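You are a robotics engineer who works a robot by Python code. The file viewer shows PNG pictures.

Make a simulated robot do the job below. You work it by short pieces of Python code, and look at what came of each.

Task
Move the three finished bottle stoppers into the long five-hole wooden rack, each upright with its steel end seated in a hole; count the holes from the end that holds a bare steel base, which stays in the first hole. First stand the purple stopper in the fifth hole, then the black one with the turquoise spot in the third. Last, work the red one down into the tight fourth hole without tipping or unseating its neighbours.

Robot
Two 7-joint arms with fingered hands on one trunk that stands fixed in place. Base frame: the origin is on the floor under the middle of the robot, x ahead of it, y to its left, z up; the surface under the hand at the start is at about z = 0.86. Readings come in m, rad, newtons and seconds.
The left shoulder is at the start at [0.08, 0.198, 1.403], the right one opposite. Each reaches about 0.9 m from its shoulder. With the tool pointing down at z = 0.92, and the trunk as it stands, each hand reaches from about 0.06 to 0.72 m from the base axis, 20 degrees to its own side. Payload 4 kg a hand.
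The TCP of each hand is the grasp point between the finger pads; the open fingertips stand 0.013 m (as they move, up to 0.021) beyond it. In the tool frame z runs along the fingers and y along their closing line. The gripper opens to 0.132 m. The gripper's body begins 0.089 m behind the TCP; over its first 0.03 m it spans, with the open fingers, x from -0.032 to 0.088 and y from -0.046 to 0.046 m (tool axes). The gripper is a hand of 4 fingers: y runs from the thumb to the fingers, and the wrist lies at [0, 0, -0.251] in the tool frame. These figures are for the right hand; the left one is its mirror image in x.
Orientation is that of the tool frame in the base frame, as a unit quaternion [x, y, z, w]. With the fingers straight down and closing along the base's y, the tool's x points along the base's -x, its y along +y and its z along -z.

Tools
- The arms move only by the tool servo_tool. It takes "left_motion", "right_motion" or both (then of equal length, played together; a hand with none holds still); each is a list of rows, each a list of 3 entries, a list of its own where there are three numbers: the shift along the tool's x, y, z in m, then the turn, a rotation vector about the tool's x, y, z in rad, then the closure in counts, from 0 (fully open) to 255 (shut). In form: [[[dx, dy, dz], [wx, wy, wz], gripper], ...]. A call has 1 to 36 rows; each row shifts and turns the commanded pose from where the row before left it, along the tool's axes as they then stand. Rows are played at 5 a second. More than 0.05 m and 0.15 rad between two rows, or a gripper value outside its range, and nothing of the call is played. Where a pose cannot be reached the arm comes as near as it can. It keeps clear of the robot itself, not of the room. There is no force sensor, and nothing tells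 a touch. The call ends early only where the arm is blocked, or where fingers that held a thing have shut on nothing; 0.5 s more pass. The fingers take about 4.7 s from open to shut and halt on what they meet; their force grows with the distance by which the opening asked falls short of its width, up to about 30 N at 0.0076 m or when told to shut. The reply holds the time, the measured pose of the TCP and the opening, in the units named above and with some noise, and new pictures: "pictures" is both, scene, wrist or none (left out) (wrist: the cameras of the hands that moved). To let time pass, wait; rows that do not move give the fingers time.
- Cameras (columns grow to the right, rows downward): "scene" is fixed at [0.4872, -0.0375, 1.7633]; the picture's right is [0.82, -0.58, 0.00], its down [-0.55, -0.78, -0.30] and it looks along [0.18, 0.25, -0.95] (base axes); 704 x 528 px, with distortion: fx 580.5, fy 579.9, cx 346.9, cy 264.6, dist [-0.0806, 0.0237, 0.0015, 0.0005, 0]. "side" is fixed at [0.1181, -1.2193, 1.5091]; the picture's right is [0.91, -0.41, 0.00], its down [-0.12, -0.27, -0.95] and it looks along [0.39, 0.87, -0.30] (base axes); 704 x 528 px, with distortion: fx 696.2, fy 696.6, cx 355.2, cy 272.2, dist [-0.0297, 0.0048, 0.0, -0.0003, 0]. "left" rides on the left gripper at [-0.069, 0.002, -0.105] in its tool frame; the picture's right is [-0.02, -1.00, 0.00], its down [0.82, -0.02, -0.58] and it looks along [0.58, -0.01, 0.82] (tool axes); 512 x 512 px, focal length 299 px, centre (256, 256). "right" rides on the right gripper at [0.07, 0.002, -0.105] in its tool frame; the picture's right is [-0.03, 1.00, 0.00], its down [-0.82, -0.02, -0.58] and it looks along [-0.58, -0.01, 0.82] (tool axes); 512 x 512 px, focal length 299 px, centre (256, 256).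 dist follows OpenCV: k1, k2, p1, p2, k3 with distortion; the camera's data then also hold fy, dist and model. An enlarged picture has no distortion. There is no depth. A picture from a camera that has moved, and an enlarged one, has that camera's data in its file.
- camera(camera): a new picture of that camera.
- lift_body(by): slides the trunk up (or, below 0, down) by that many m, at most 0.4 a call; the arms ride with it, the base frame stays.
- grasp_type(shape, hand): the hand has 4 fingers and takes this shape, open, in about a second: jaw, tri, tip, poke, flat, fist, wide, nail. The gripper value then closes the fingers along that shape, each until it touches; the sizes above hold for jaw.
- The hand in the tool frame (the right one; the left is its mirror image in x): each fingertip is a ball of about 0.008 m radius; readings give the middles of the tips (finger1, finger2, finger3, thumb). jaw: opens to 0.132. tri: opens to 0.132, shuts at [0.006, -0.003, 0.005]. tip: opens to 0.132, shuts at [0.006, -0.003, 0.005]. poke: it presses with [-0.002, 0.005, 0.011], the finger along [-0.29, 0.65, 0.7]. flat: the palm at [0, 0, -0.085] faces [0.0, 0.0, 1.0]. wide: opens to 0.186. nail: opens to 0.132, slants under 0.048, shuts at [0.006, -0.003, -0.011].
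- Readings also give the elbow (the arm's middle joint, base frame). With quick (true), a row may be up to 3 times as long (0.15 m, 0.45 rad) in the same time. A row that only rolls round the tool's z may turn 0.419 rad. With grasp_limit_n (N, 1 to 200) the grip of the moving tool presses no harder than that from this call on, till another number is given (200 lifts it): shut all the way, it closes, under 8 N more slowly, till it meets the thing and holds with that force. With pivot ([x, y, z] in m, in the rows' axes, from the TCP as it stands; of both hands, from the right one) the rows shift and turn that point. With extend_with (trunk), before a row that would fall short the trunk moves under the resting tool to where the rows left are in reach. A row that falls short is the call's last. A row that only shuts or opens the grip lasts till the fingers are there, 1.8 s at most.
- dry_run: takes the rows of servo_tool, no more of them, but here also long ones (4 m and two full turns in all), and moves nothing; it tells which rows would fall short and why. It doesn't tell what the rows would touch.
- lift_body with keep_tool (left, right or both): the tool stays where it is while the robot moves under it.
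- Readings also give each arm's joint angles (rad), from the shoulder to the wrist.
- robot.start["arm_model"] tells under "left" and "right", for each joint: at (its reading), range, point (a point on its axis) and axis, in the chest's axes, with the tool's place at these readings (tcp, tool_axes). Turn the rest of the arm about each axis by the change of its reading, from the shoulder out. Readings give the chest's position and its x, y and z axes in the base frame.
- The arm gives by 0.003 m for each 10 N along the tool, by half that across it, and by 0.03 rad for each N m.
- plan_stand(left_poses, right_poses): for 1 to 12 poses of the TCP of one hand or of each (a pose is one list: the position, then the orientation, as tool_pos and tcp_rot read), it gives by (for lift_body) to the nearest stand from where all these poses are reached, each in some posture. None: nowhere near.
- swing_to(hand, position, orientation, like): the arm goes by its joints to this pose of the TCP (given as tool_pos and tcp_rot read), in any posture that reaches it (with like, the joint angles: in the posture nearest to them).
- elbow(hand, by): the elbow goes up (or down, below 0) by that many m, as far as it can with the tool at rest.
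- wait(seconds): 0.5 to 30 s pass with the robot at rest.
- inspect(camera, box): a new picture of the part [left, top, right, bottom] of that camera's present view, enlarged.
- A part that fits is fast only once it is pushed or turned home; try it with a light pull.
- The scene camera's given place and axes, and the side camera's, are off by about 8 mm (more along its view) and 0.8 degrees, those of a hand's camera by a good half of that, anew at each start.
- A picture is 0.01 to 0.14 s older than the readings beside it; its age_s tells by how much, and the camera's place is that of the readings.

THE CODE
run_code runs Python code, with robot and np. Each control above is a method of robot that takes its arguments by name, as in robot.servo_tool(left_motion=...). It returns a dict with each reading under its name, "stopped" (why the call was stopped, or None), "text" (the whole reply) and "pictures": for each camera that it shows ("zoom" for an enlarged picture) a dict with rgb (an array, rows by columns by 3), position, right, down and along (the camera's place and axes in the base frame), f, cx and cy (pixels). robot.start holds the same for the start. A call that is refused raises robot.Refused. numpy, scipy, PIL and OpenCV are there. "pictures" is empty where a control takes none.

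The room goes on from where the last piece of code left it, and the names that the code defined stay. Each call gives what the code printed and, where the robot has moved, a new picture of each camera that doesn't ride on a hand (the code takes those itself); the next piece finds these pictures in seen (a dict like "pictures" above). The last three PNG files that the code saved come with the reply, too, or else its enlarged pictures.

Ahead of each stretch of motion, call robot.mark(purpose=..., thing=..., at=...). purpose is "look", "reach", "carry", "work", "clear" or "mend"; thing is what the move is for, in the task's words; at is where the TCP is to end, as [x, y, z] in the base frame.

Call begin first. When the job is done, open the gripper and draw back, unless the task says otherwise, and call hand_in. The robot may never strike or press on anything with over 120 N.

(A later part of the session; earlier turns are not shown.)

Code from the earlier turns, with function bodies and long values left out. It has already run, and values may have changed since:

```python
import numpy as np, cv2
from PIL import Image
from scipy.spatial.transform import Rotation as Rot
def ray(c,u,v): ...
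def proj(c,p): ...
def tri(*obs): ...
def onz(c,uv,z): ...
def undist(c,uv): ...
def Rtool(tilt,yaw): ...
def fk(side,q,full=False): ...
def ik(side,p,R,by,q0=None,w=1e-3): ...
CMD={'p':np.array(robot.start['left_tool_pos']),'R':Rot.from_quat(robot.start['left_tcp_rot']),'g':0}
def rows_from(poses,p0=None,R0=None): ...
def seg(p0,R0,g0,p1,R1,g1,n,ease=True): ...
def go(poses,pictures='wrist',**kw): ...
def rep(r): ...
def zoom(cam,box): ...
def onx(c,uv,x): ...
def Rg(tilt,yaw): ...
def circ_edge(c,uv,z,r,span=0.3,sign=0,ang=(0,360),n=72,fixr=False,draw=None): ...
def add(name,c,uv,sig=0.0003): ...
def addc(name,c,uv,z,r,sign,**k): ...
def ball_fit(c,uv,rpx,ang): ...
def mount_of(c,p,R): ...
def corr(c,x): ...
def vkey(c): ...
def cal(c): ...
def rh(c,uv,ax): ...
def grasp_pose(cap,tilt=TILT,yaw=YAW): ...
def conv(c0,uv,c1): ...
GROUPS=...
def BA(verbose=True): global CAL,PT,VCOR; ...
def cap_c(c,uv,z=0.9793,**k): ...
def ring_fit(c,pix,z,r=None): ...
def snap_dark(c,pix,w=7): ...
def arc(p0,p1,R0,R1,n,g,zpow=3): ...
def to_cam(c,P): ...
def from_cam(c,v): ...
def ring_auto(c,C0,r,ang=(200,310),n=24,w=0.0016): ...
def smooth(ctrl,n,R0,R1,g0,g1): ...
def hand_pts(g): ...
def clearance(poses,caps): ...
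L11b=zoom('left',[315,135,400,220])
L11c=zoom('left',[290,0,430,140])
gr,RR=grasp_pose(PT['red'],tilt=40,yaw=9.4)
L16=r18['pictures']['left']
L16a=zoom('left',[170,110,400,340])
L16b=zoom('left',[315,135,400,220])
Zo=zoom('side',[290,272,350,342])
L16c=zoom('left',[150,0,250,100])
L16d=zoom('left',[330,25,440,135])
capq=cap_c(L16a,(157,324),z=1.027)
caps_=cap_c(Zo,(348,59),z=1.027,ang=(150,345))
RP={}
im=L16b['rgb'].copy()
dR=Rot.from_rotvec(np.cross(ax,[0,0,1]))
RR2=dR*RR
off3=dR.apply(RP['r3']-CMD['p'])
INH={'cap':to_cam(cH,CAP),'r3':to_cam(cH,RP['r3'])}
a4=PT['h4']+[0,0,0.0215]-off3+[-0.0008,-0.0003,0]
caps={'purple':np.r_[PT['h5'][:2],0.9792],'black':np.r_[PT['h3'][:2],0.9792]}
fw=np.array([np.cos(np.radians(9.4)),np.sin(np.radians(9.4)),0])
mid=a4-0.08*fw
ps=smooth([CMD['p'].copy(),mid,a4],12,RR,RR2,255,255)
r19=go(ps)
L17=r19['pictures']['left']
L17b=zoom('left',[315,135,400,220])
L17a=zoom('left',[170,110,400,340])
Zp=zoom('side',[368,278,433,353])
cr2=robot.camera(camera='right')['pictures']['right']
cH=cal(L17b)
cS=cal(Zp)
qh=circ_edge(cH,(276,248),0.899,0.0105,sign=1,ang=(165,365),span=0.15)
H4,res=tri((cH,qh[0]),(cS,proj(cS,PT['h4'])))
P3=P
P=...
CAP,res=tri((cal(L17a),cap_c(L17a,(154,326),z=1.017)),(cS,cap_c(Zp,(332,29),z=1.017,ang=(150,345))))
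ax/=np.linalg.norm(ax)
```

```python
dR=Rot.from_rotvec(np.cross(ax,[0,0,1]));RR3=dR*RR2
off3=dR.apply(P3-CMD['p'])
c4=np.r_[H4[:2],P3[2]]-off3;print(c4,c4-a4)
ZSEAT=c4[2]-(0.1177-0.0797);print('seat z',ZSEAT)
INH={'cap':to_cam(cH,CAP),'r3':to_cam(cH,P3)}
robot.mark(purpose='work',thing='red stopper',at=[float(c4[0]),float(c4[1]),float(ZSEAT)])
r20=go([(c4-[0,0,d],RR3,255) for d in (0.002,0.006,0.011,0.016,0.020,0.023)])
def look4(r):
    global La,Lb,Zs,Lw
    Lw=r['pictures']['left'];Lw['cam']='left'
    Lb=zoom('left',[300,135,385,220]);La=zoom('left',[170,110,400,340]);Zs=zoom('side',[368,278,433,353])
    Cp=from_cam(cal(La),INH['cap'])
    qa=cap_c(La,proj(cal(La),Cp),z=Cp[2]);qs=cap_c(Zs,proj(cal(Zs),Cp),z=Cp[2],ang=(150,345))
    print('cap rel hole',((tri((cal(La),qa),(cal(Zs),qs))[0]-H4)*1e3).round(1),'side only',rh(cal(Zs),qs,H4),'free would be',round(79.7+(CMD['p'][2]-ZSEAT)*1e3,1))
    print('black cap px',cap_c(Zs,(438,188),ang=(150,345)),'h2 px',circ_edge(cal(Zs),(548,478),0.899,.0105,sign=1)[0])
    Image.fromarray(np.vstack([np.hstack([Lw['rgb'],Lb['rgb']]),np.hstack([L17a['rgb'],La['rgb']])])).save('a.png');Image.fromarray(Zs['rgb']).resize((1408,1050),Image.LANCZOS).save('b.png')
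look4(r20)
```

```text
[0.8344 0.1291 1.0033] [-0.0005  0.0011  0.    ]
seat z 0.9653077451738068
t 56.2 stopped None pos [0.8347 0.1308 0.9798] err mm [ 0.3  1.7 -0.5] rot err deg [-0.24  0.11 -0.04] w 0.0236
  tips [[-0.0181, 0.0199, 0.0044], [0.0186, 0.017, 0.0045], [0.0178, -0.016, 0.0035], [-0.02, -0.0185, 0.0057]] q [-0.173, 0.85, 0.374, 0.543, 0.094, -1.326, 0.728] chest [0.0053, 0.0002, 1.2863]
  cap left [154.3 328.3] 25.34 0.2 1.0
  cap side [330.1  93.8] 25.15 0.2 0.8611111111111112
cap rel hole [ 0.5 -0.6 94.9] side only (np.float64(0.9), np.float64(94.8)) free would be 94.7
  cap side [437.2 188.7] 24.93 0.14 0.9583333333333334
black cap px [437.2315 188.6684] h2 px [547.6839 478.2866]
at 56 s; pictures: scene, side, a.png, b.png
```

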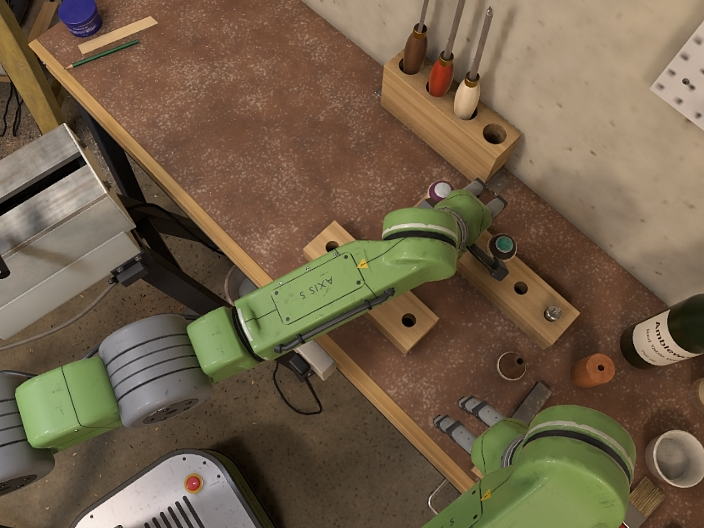

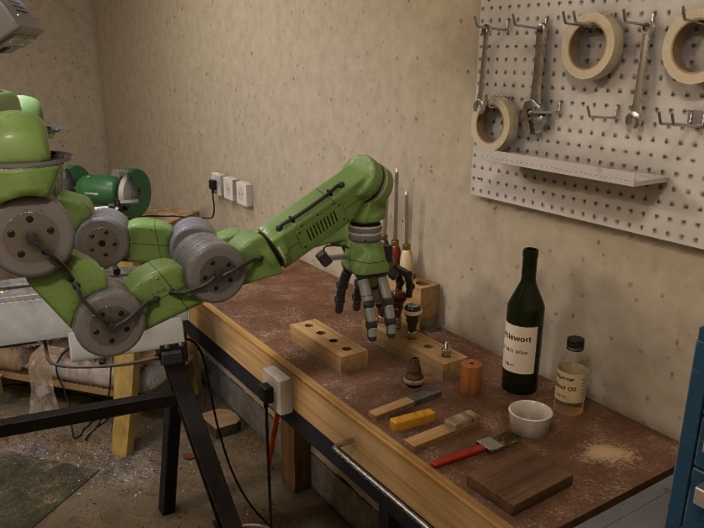

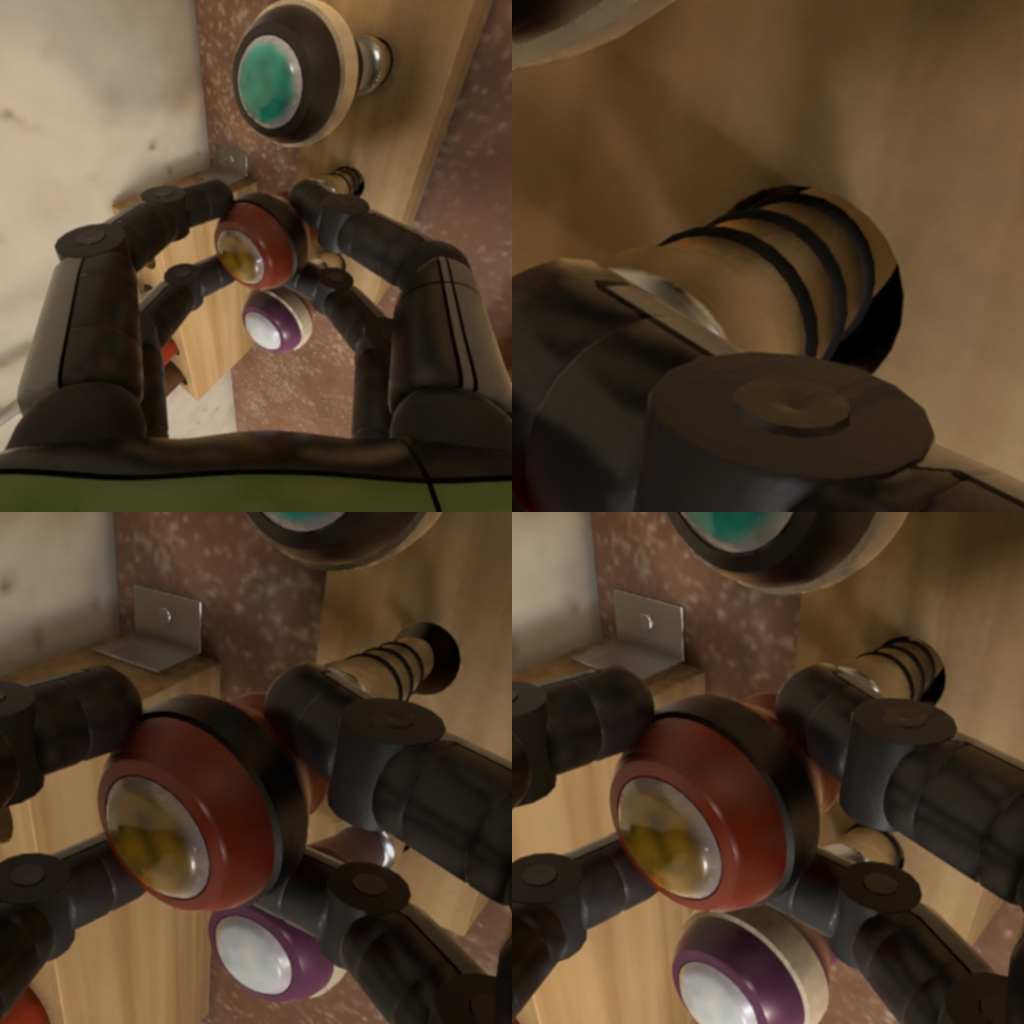

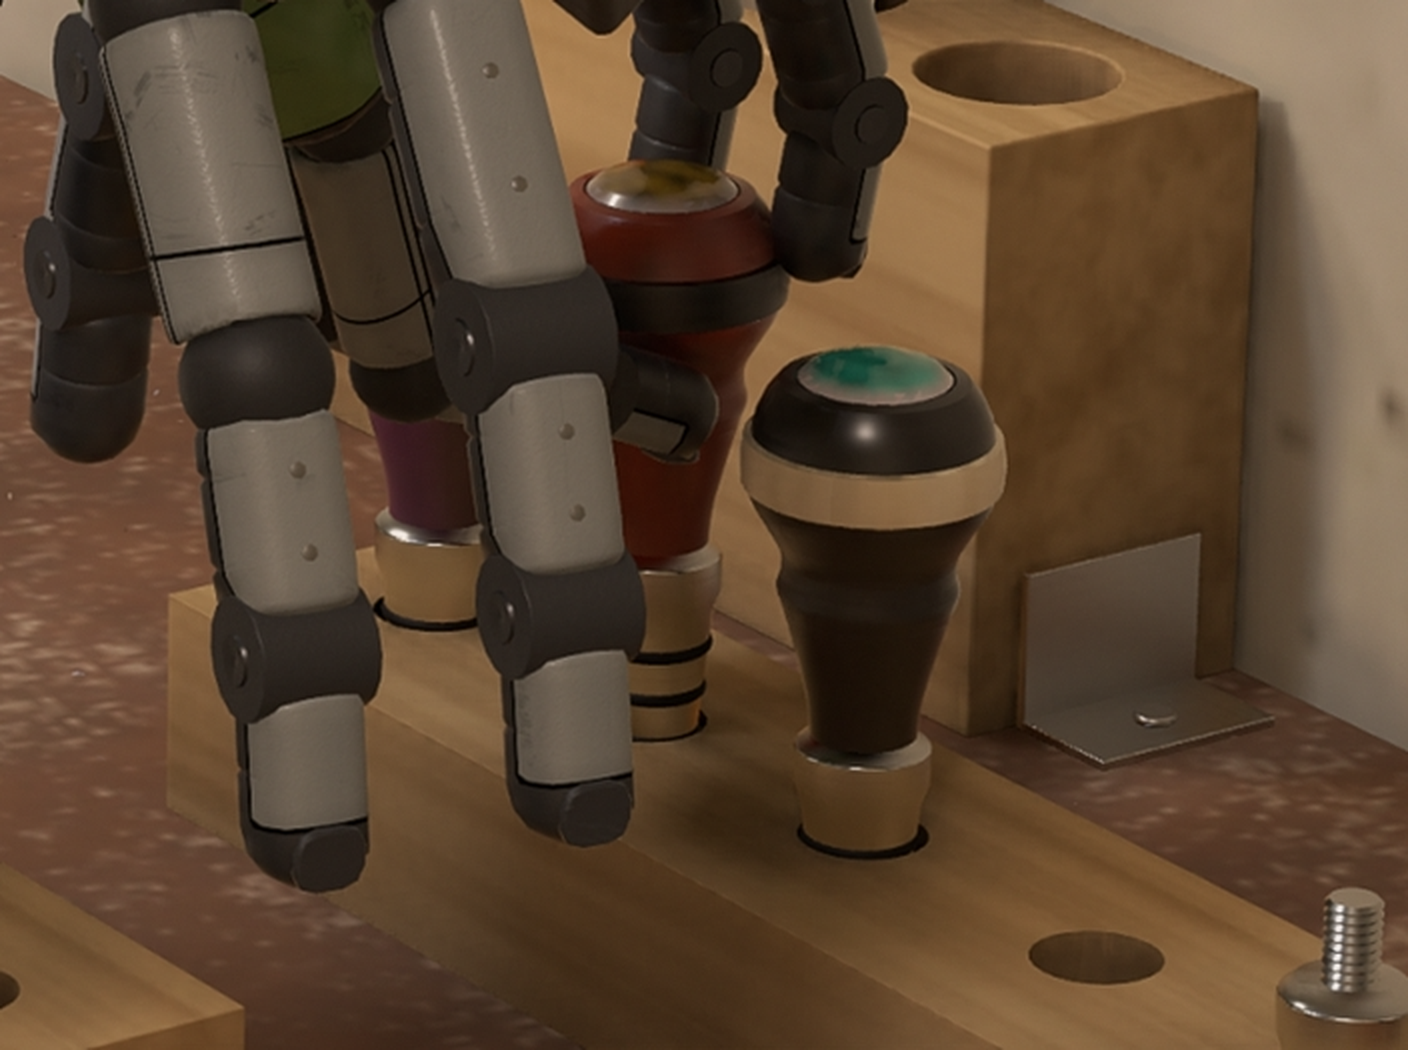

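```python
cH=cal(Lb);C,e=ring_auto(cH,from_cam(cH,INH['r3'])+[0,0,.0158],.0096);print('r1',(C-H4)*1e3)
q_=circ_edge(cH,proj(cH,H4),0.8988,0.0107,sign=1,ang=(150,330),span=0.12,fixr=True);print(q_,(onz(cH,q_[0],0.8988)-H4)*1e3)
d4=np.r_[c4[:2]+[-0.0005,0.0009],ZSEAT]
r21=go([(d4+[0,0,h],RR3,255) for h in (0.013,0.0105,0.008,0.006,0.004,0.002,0.0)])
look4(r21)
```

```text
r1 [ 1.7187  0.3608 12.7692]
(array([284.9056, 293.9878]), 0.0107, np.float64(8.676026152581467e-05), np.float64(0.875)) [-0.318   0.1043  0.0233]
t 58.1 stopped None pos [0.8325 0.1303 0.9649] err mm [-1.4  0.3 -0.4] rot err deg [-0.16  0.04 -0.02] w 0.0233
  tips [[-0.0181, 0.0199, 0.0044], [0.0186, 0.017, 0.0045], [0.0178, -0.016, 0.0035], [-0.02, -0.0185, 0.0057]] q [-0.173, 0.833, 0.361, 0.546, 0.082, -1.297, 0.724] chest [0.005, 0.0002, 1.2863]
  cap left [154.2 328.7] 25.33 0.19 0.9444444444444444
  cap side [327.3 136.9] 20.63 0.22 0.625
cap rel hole [ 1.4  2.2 78.6] side only (np.float64(0.3), np.float64(79.6)) free would be 79.7
  cap side [437.2 188.7] 24.93 0.15 0.9722222222222222
black cap px [437.1647 188.684 ] h2 px [547.6877 478.2958]
at 58 s; pictures: scene, side, a.png, b.png
```

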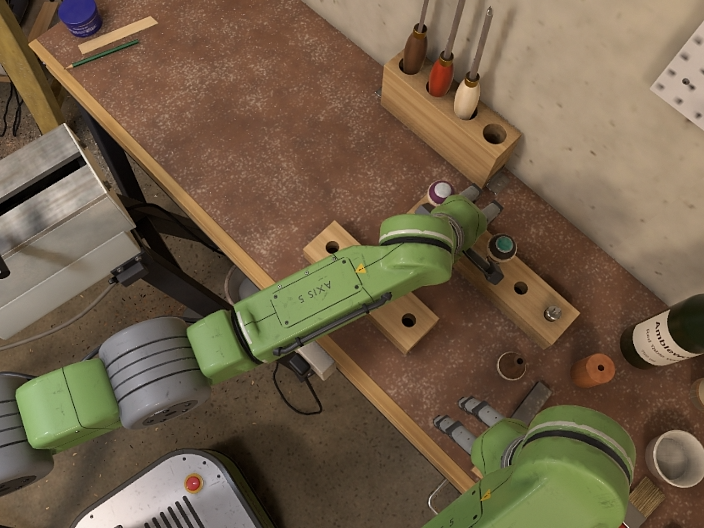

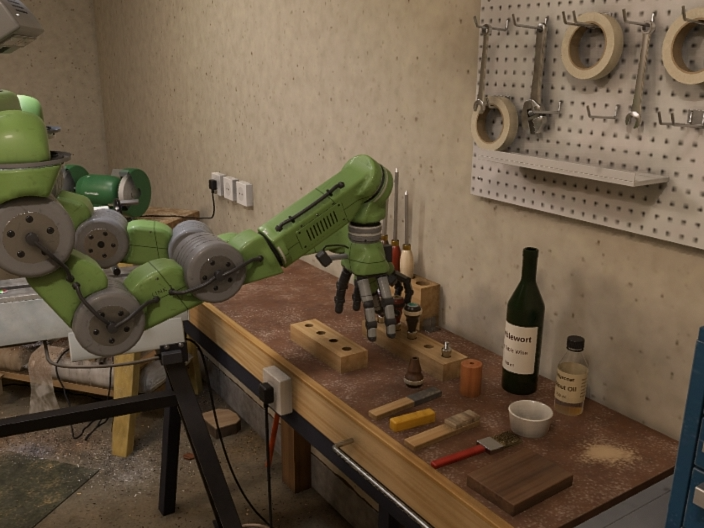

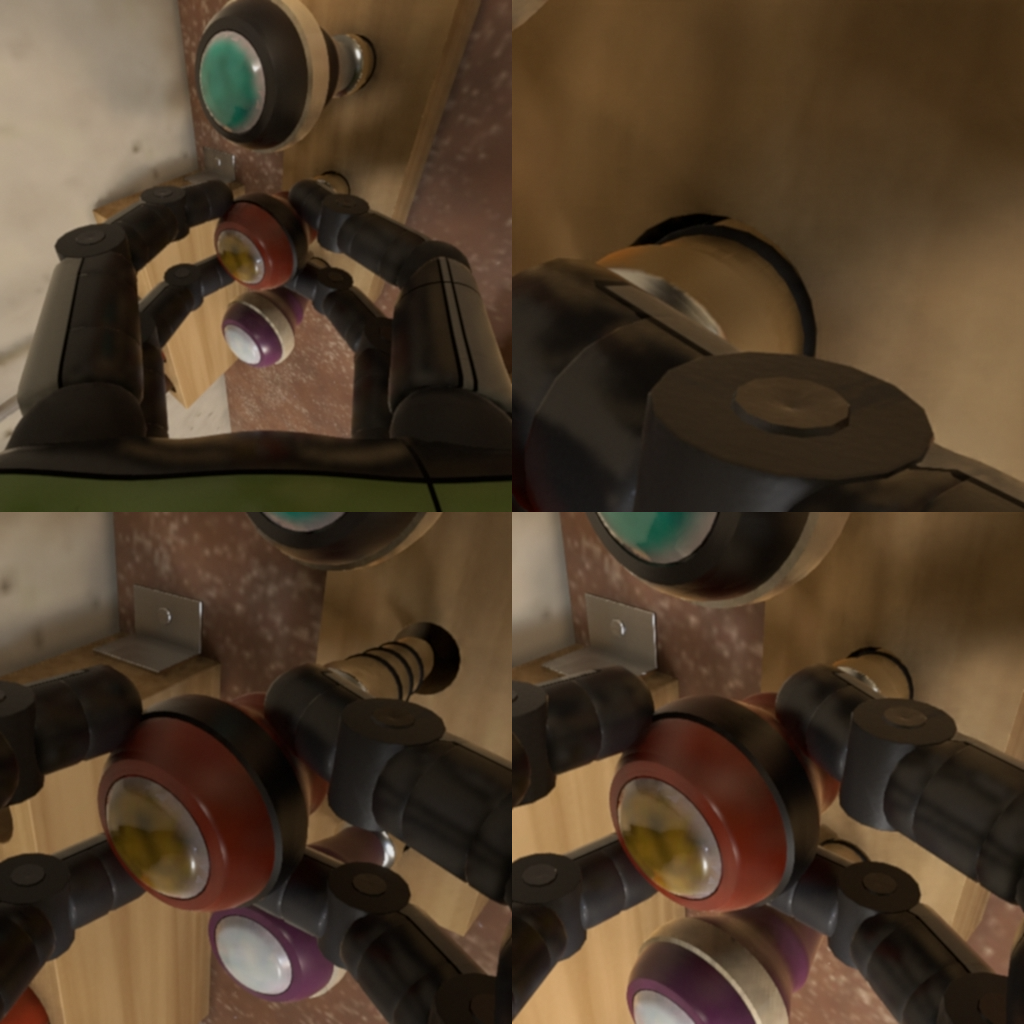

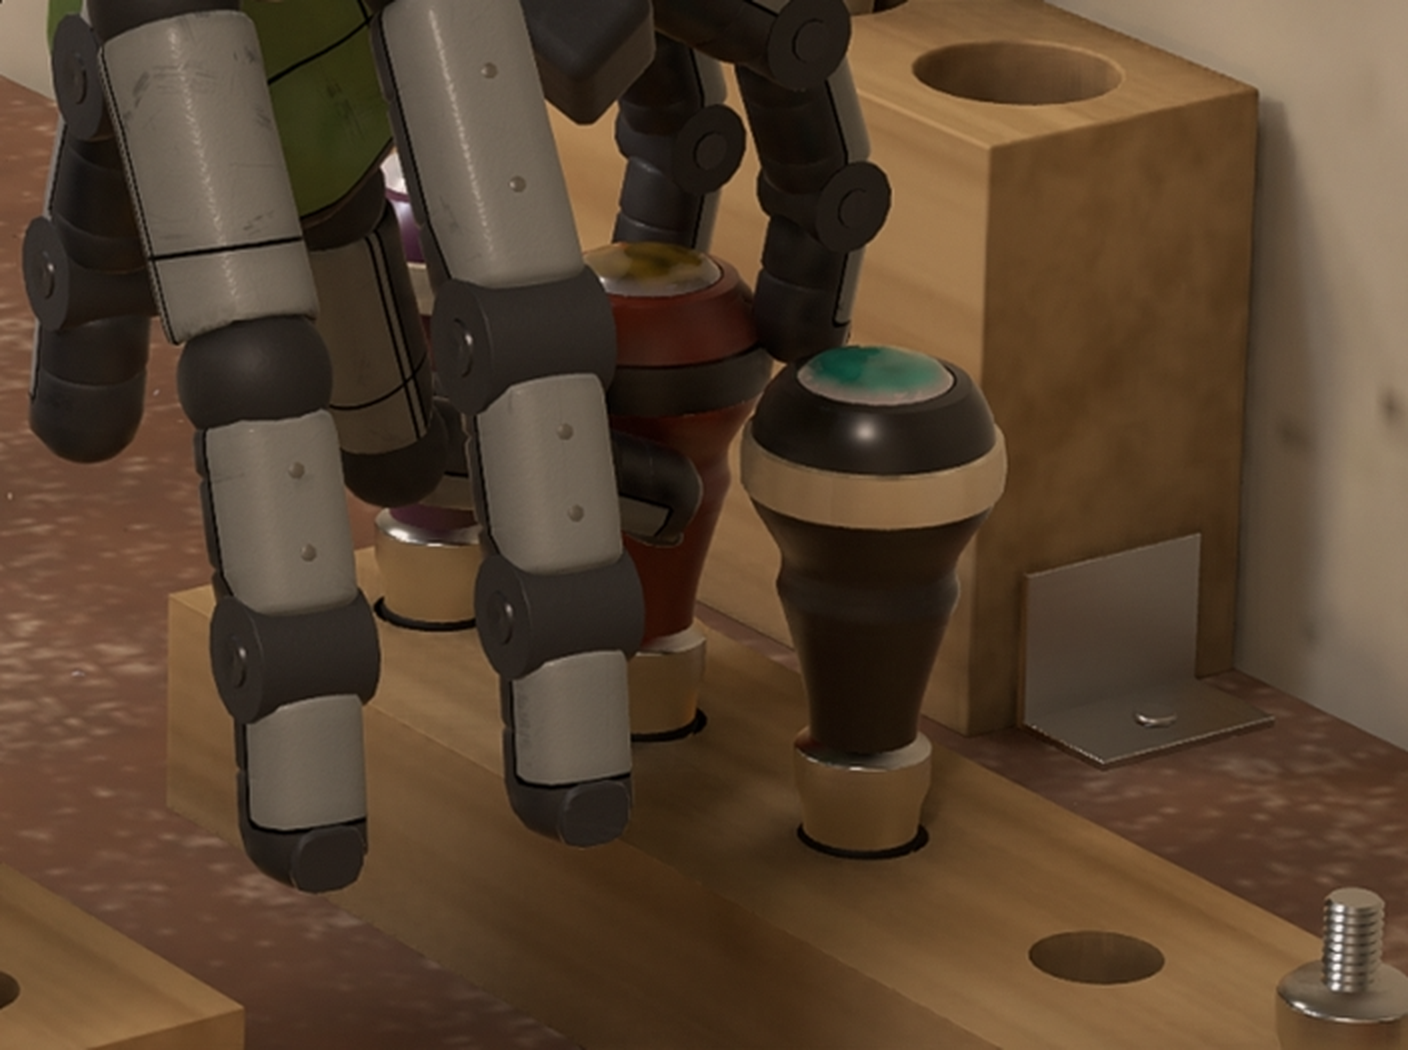

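```python
Zs0=Zs
q0=circ_edge(cal(Zs),(322,135),0.9785,0.0125,sign=-1,span=0.12,ang=(200,345),fixr=True);print(q0,rh(cal(Zs),q0[0],H4))
e4=d4+[0.0008,-0.0003,0]
r22=go([(e4-[0,0,h],RR3,255) for h in (0.001,0.002,0.003)])
look4(r22)
q1=circ_edge(cal(Zs),(323,136),0.9785,0.0125,sign=-1,span=0.12,ang=(200,345),fixr=True);print(q1,rh(cal(Zs),q1[0],H4))
Image.fromarray(np.hstack([Zs0['rgb'][100:440,280:510],Zs['rgb'][100:440,280:510]])).resize((1380,1020),Image.LANCZOS).save('b.png')
```

```text
(array([321.8762, 135.1604]), 0.0125, np.float64(0.0002080748630719665), np.float64(0.8611111111111112)) (np.float64(1.5), np.float64(80.1))
t 59.2 stopped None pos [0.8326 0.1301 0.9652] err mm [-2.1  0.4  2.9] rot err deg [-0.32 -0.16  0.  ] w 0.0234
  tips [[-0.0181, 0.0199, 0.0044], [0.0186, 0.017, 0.0045], [0.018, -0.0151, 0.0044], [-0.02, -0.0185, 0.0057]] q [-0.171, 0.846, 0.349, 0.536, 0.077, -1.283, 0.723] chest [0.0031, 0.0009, 1.2845]
  cap left [152.3 327.9] 25.32 0.17 0.9861111111111112
  cap side [320.3 132.3] 30.27 0.27 0.7083333333333334
cap rel hole [-4.2 -4.  83.1] side only (np.float64(2.0), np.float64(81.1)) free would be 76.7
  cap side [437.2 188.6] 24.99 0.15 0.9722222222222222
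black cap px [437.2143 188.5905] h2 px [547.6951 478.308 ]
(array([325.7882, 134.9141]), 0.0125, np.float64(0.00021534767321946833), np.float64(0.9027777777777778)) (np.float64(0.2), np.float64(80.3))
at 59 s; pictures: scene, side, a.png, b.png
```

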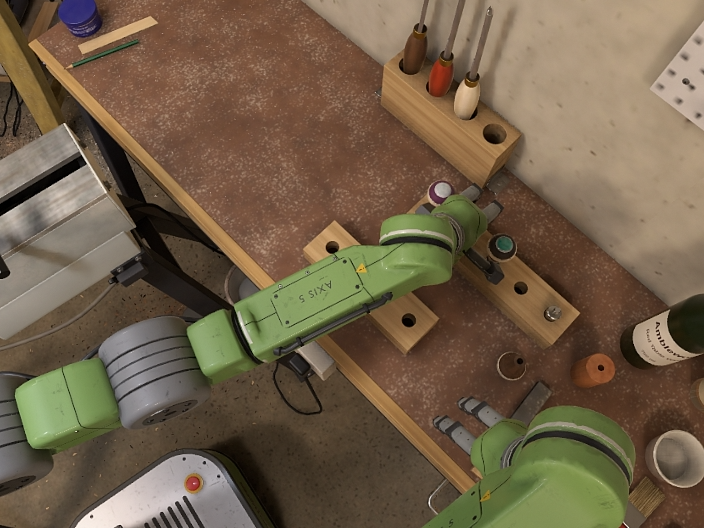

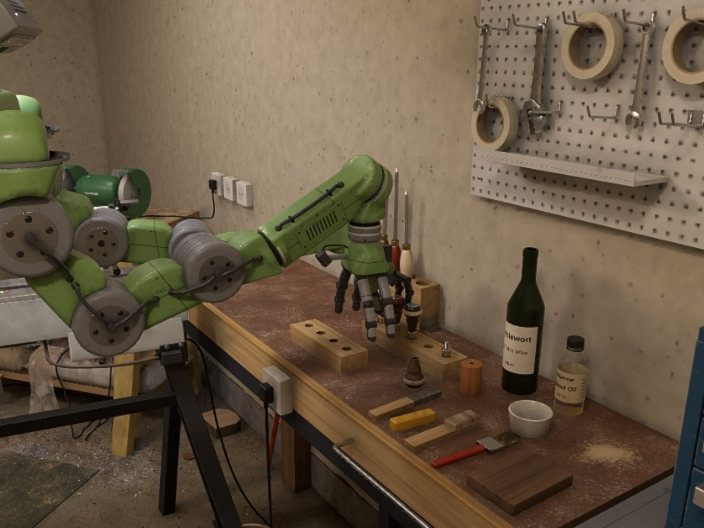

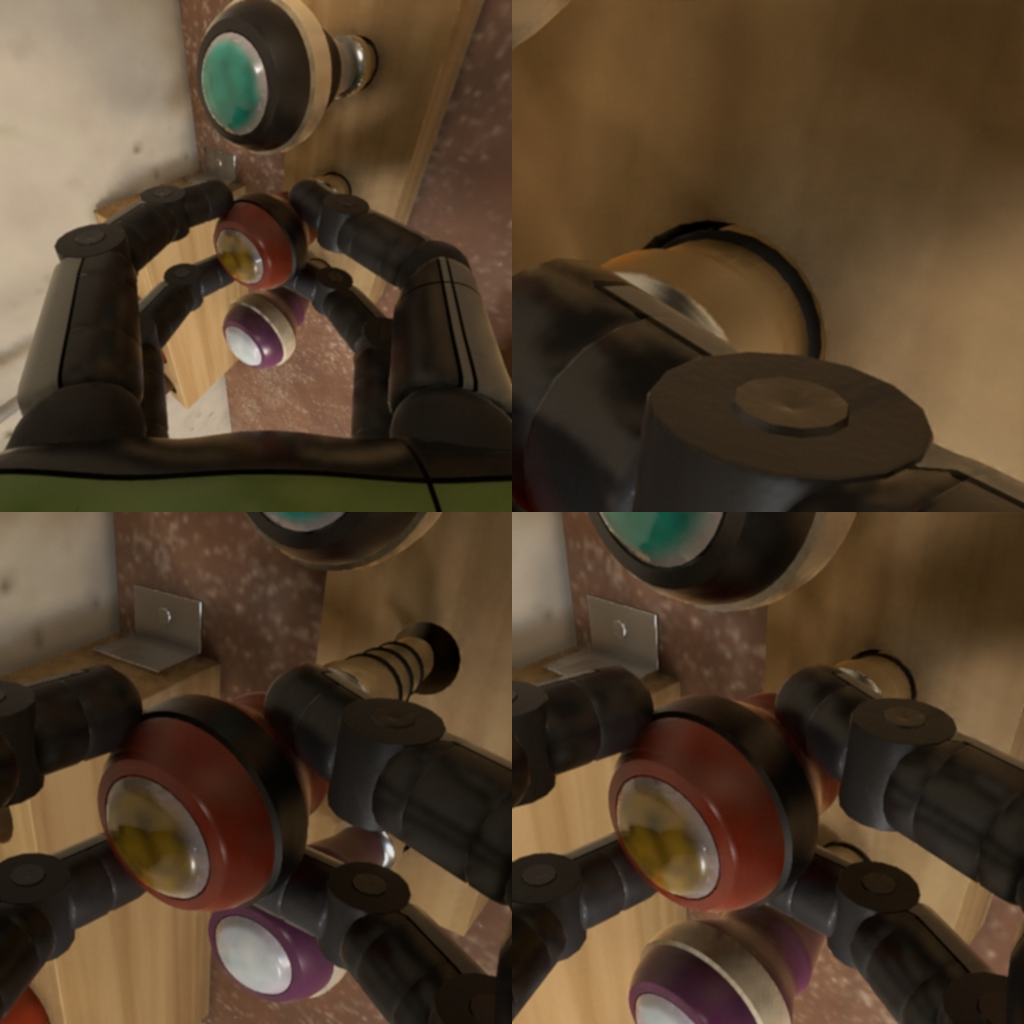

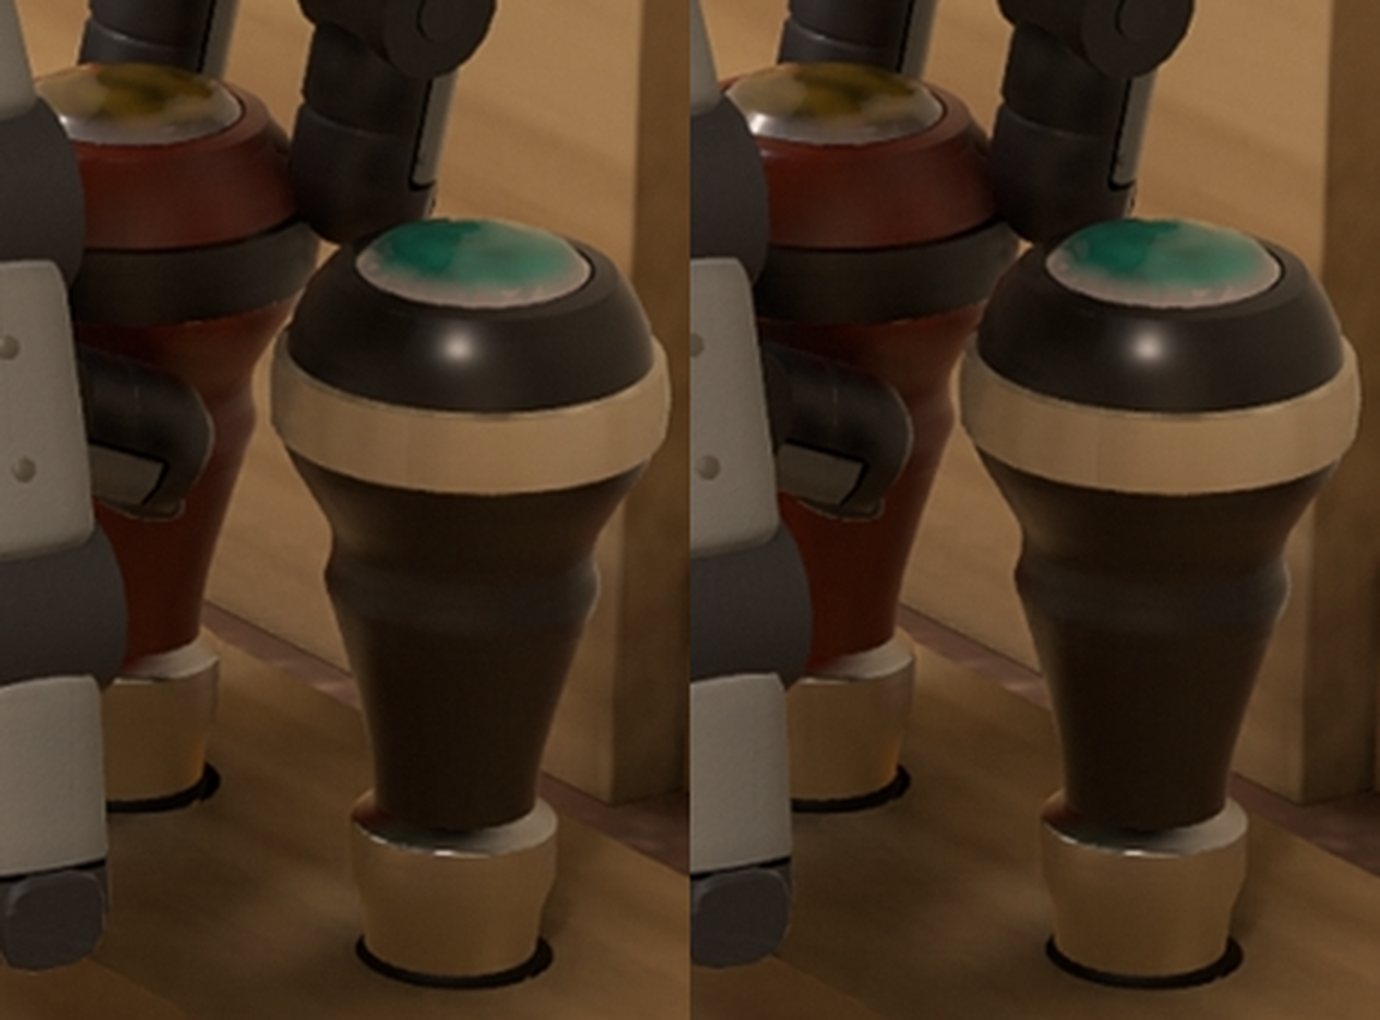

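```python
zr3=RR3.apply([0,0,1]);f4=e4+[0.0002,0,-0.0003];end=f4-0.15*zr3
ps=[(f4,RR3,255),(f4,RR3,160)]+[(f4-d*zr3,RR3,g) for d,g in ((0.004,160),(0.012,160),(0.023,160),(0.037,160),(0.054,149),(0.073,138),(0.092,127),(0.11,116),(0.126,105),(0.138,94),(0.146,83),(0.15,72))]
print(clearance(ps[1:],dict(caps,red=np.r_[H4[:2],0.979])))
robot.mark(purpose='clear',thing='red stopper',at=[float(x) for x in end])
r23=go(ps)
Lw=r23['pictures']['left'];Lw['cam']='left'
Zt=zoom('scene',[400,165,590,355]);Zu=zoom('side',[368,278,458,368]);Lz=zoom('left',[160,30,380,250])
for k,h in(('purple','h5'),('red','h4'),('black','h3')):
    P=PT[h]+[0,0,0.0798]
    a=cap_c(Zt,proj(cal(Zt),P));b=cap_c(Lz,proj(cal(Lz),P))
    print(k,((onz(cal(Zt),a,P[2])-PT[h])*1e3).round(1),((tri((cal(Zt),a),(cal(Lz),b))[0]-PT[h])*1e3).round(1))
Image.fromarray(Zt['rgb']).save('a.png');Image.fromarray(Zu['rgb']).save('b.png');Image.fromarray(np.hstack([Lw['rgb'],Lz['rgb']])).save('c.png')
```

```text
{'purple': np.float64(20.7), 'black': np.float64(24.1), 'red': np.float64(3.1)}
t 63.6 stopped None pos [0.7388 0.1101 1.0793] err mm [-2.8  2.  -1.1] rot err deg [-0.03  0.02  0.12] w 0.0894
  tips [[-0.018, 0.055, 0.0041], [0.0177, 0.0546, 0.0046], [0.0182, -0.0544, 0.0052], [-0.0191, -0.0551, 0.0051]] q [-0.243, 0.461, 0.84, 0.899, 0.314, -1.894, 0.902] chest [0.0032, -0.0007, 1.2857]
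  cap scene [206.5  71.7] 25.59 0.24 0.7083333333333334
  cap left [206.2 429.3] 25.07 0.2 1.0
purple [ 0.7 -0.3 79.8] [ 0.5 -0.2 79.7]
  cap scene [289.7 143.7] 24.52 0.19 0.4861111111111111
  cap left [205.1 277.3] 25.0 0.1 1.0
red [ 0.7 -0.  79.8] [ 1.8  0.9 76.7]
  cap scene [373.6 219.8] 25.07 0.09 1.0
  cap left [200.9  75.3] 25.08 0.08 1.0
black [-0.6  0.  79.8] [-0.1  0.5 78.6]
at 64 s; pictures: scene, side, a.png, b.png, c.png
```

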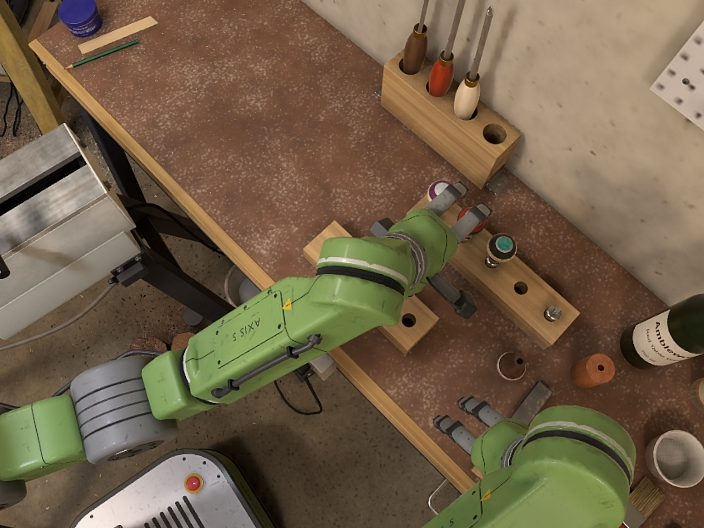

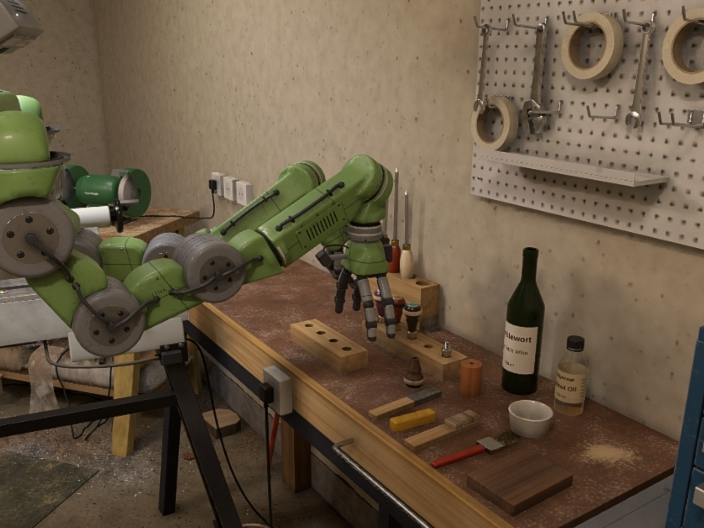

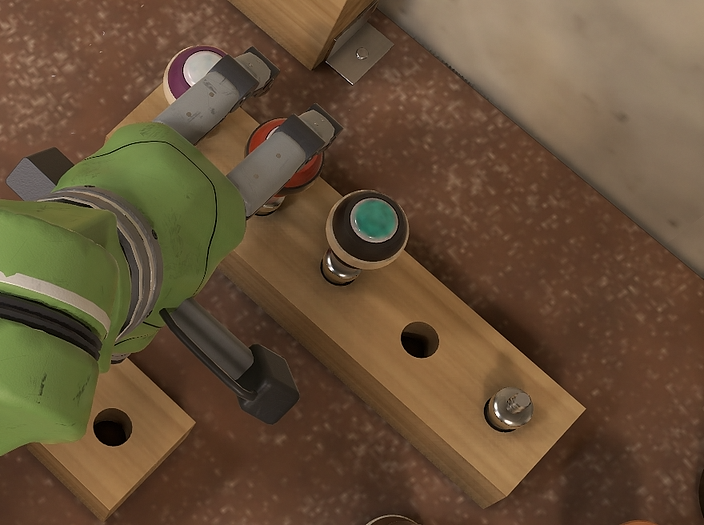

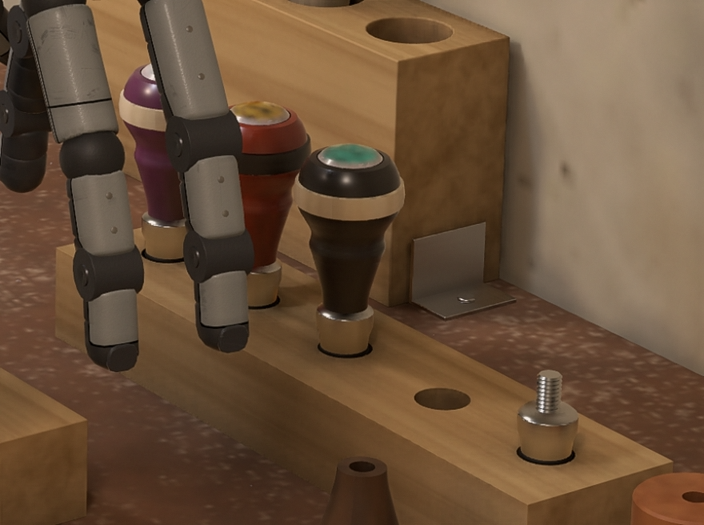

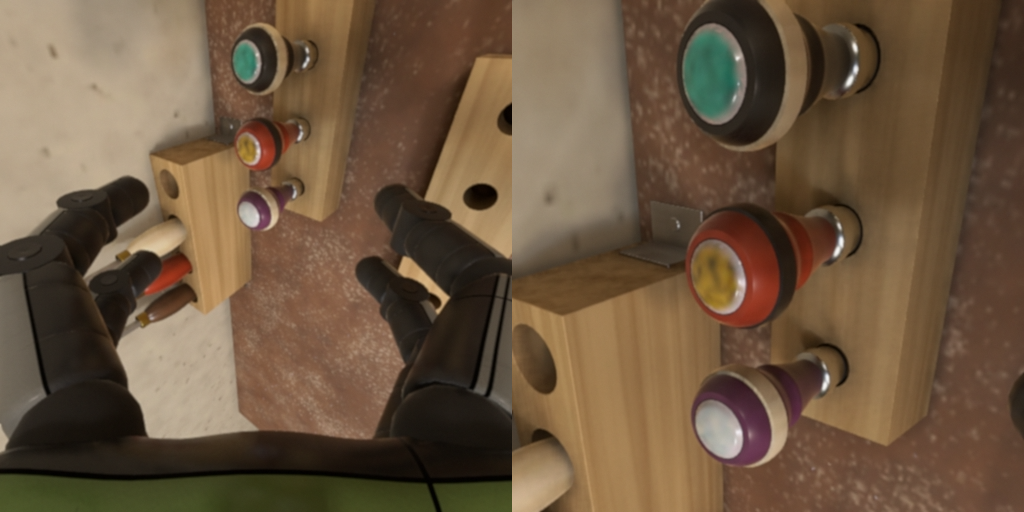

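Request:
hand_in()

```text
Handed in.
```

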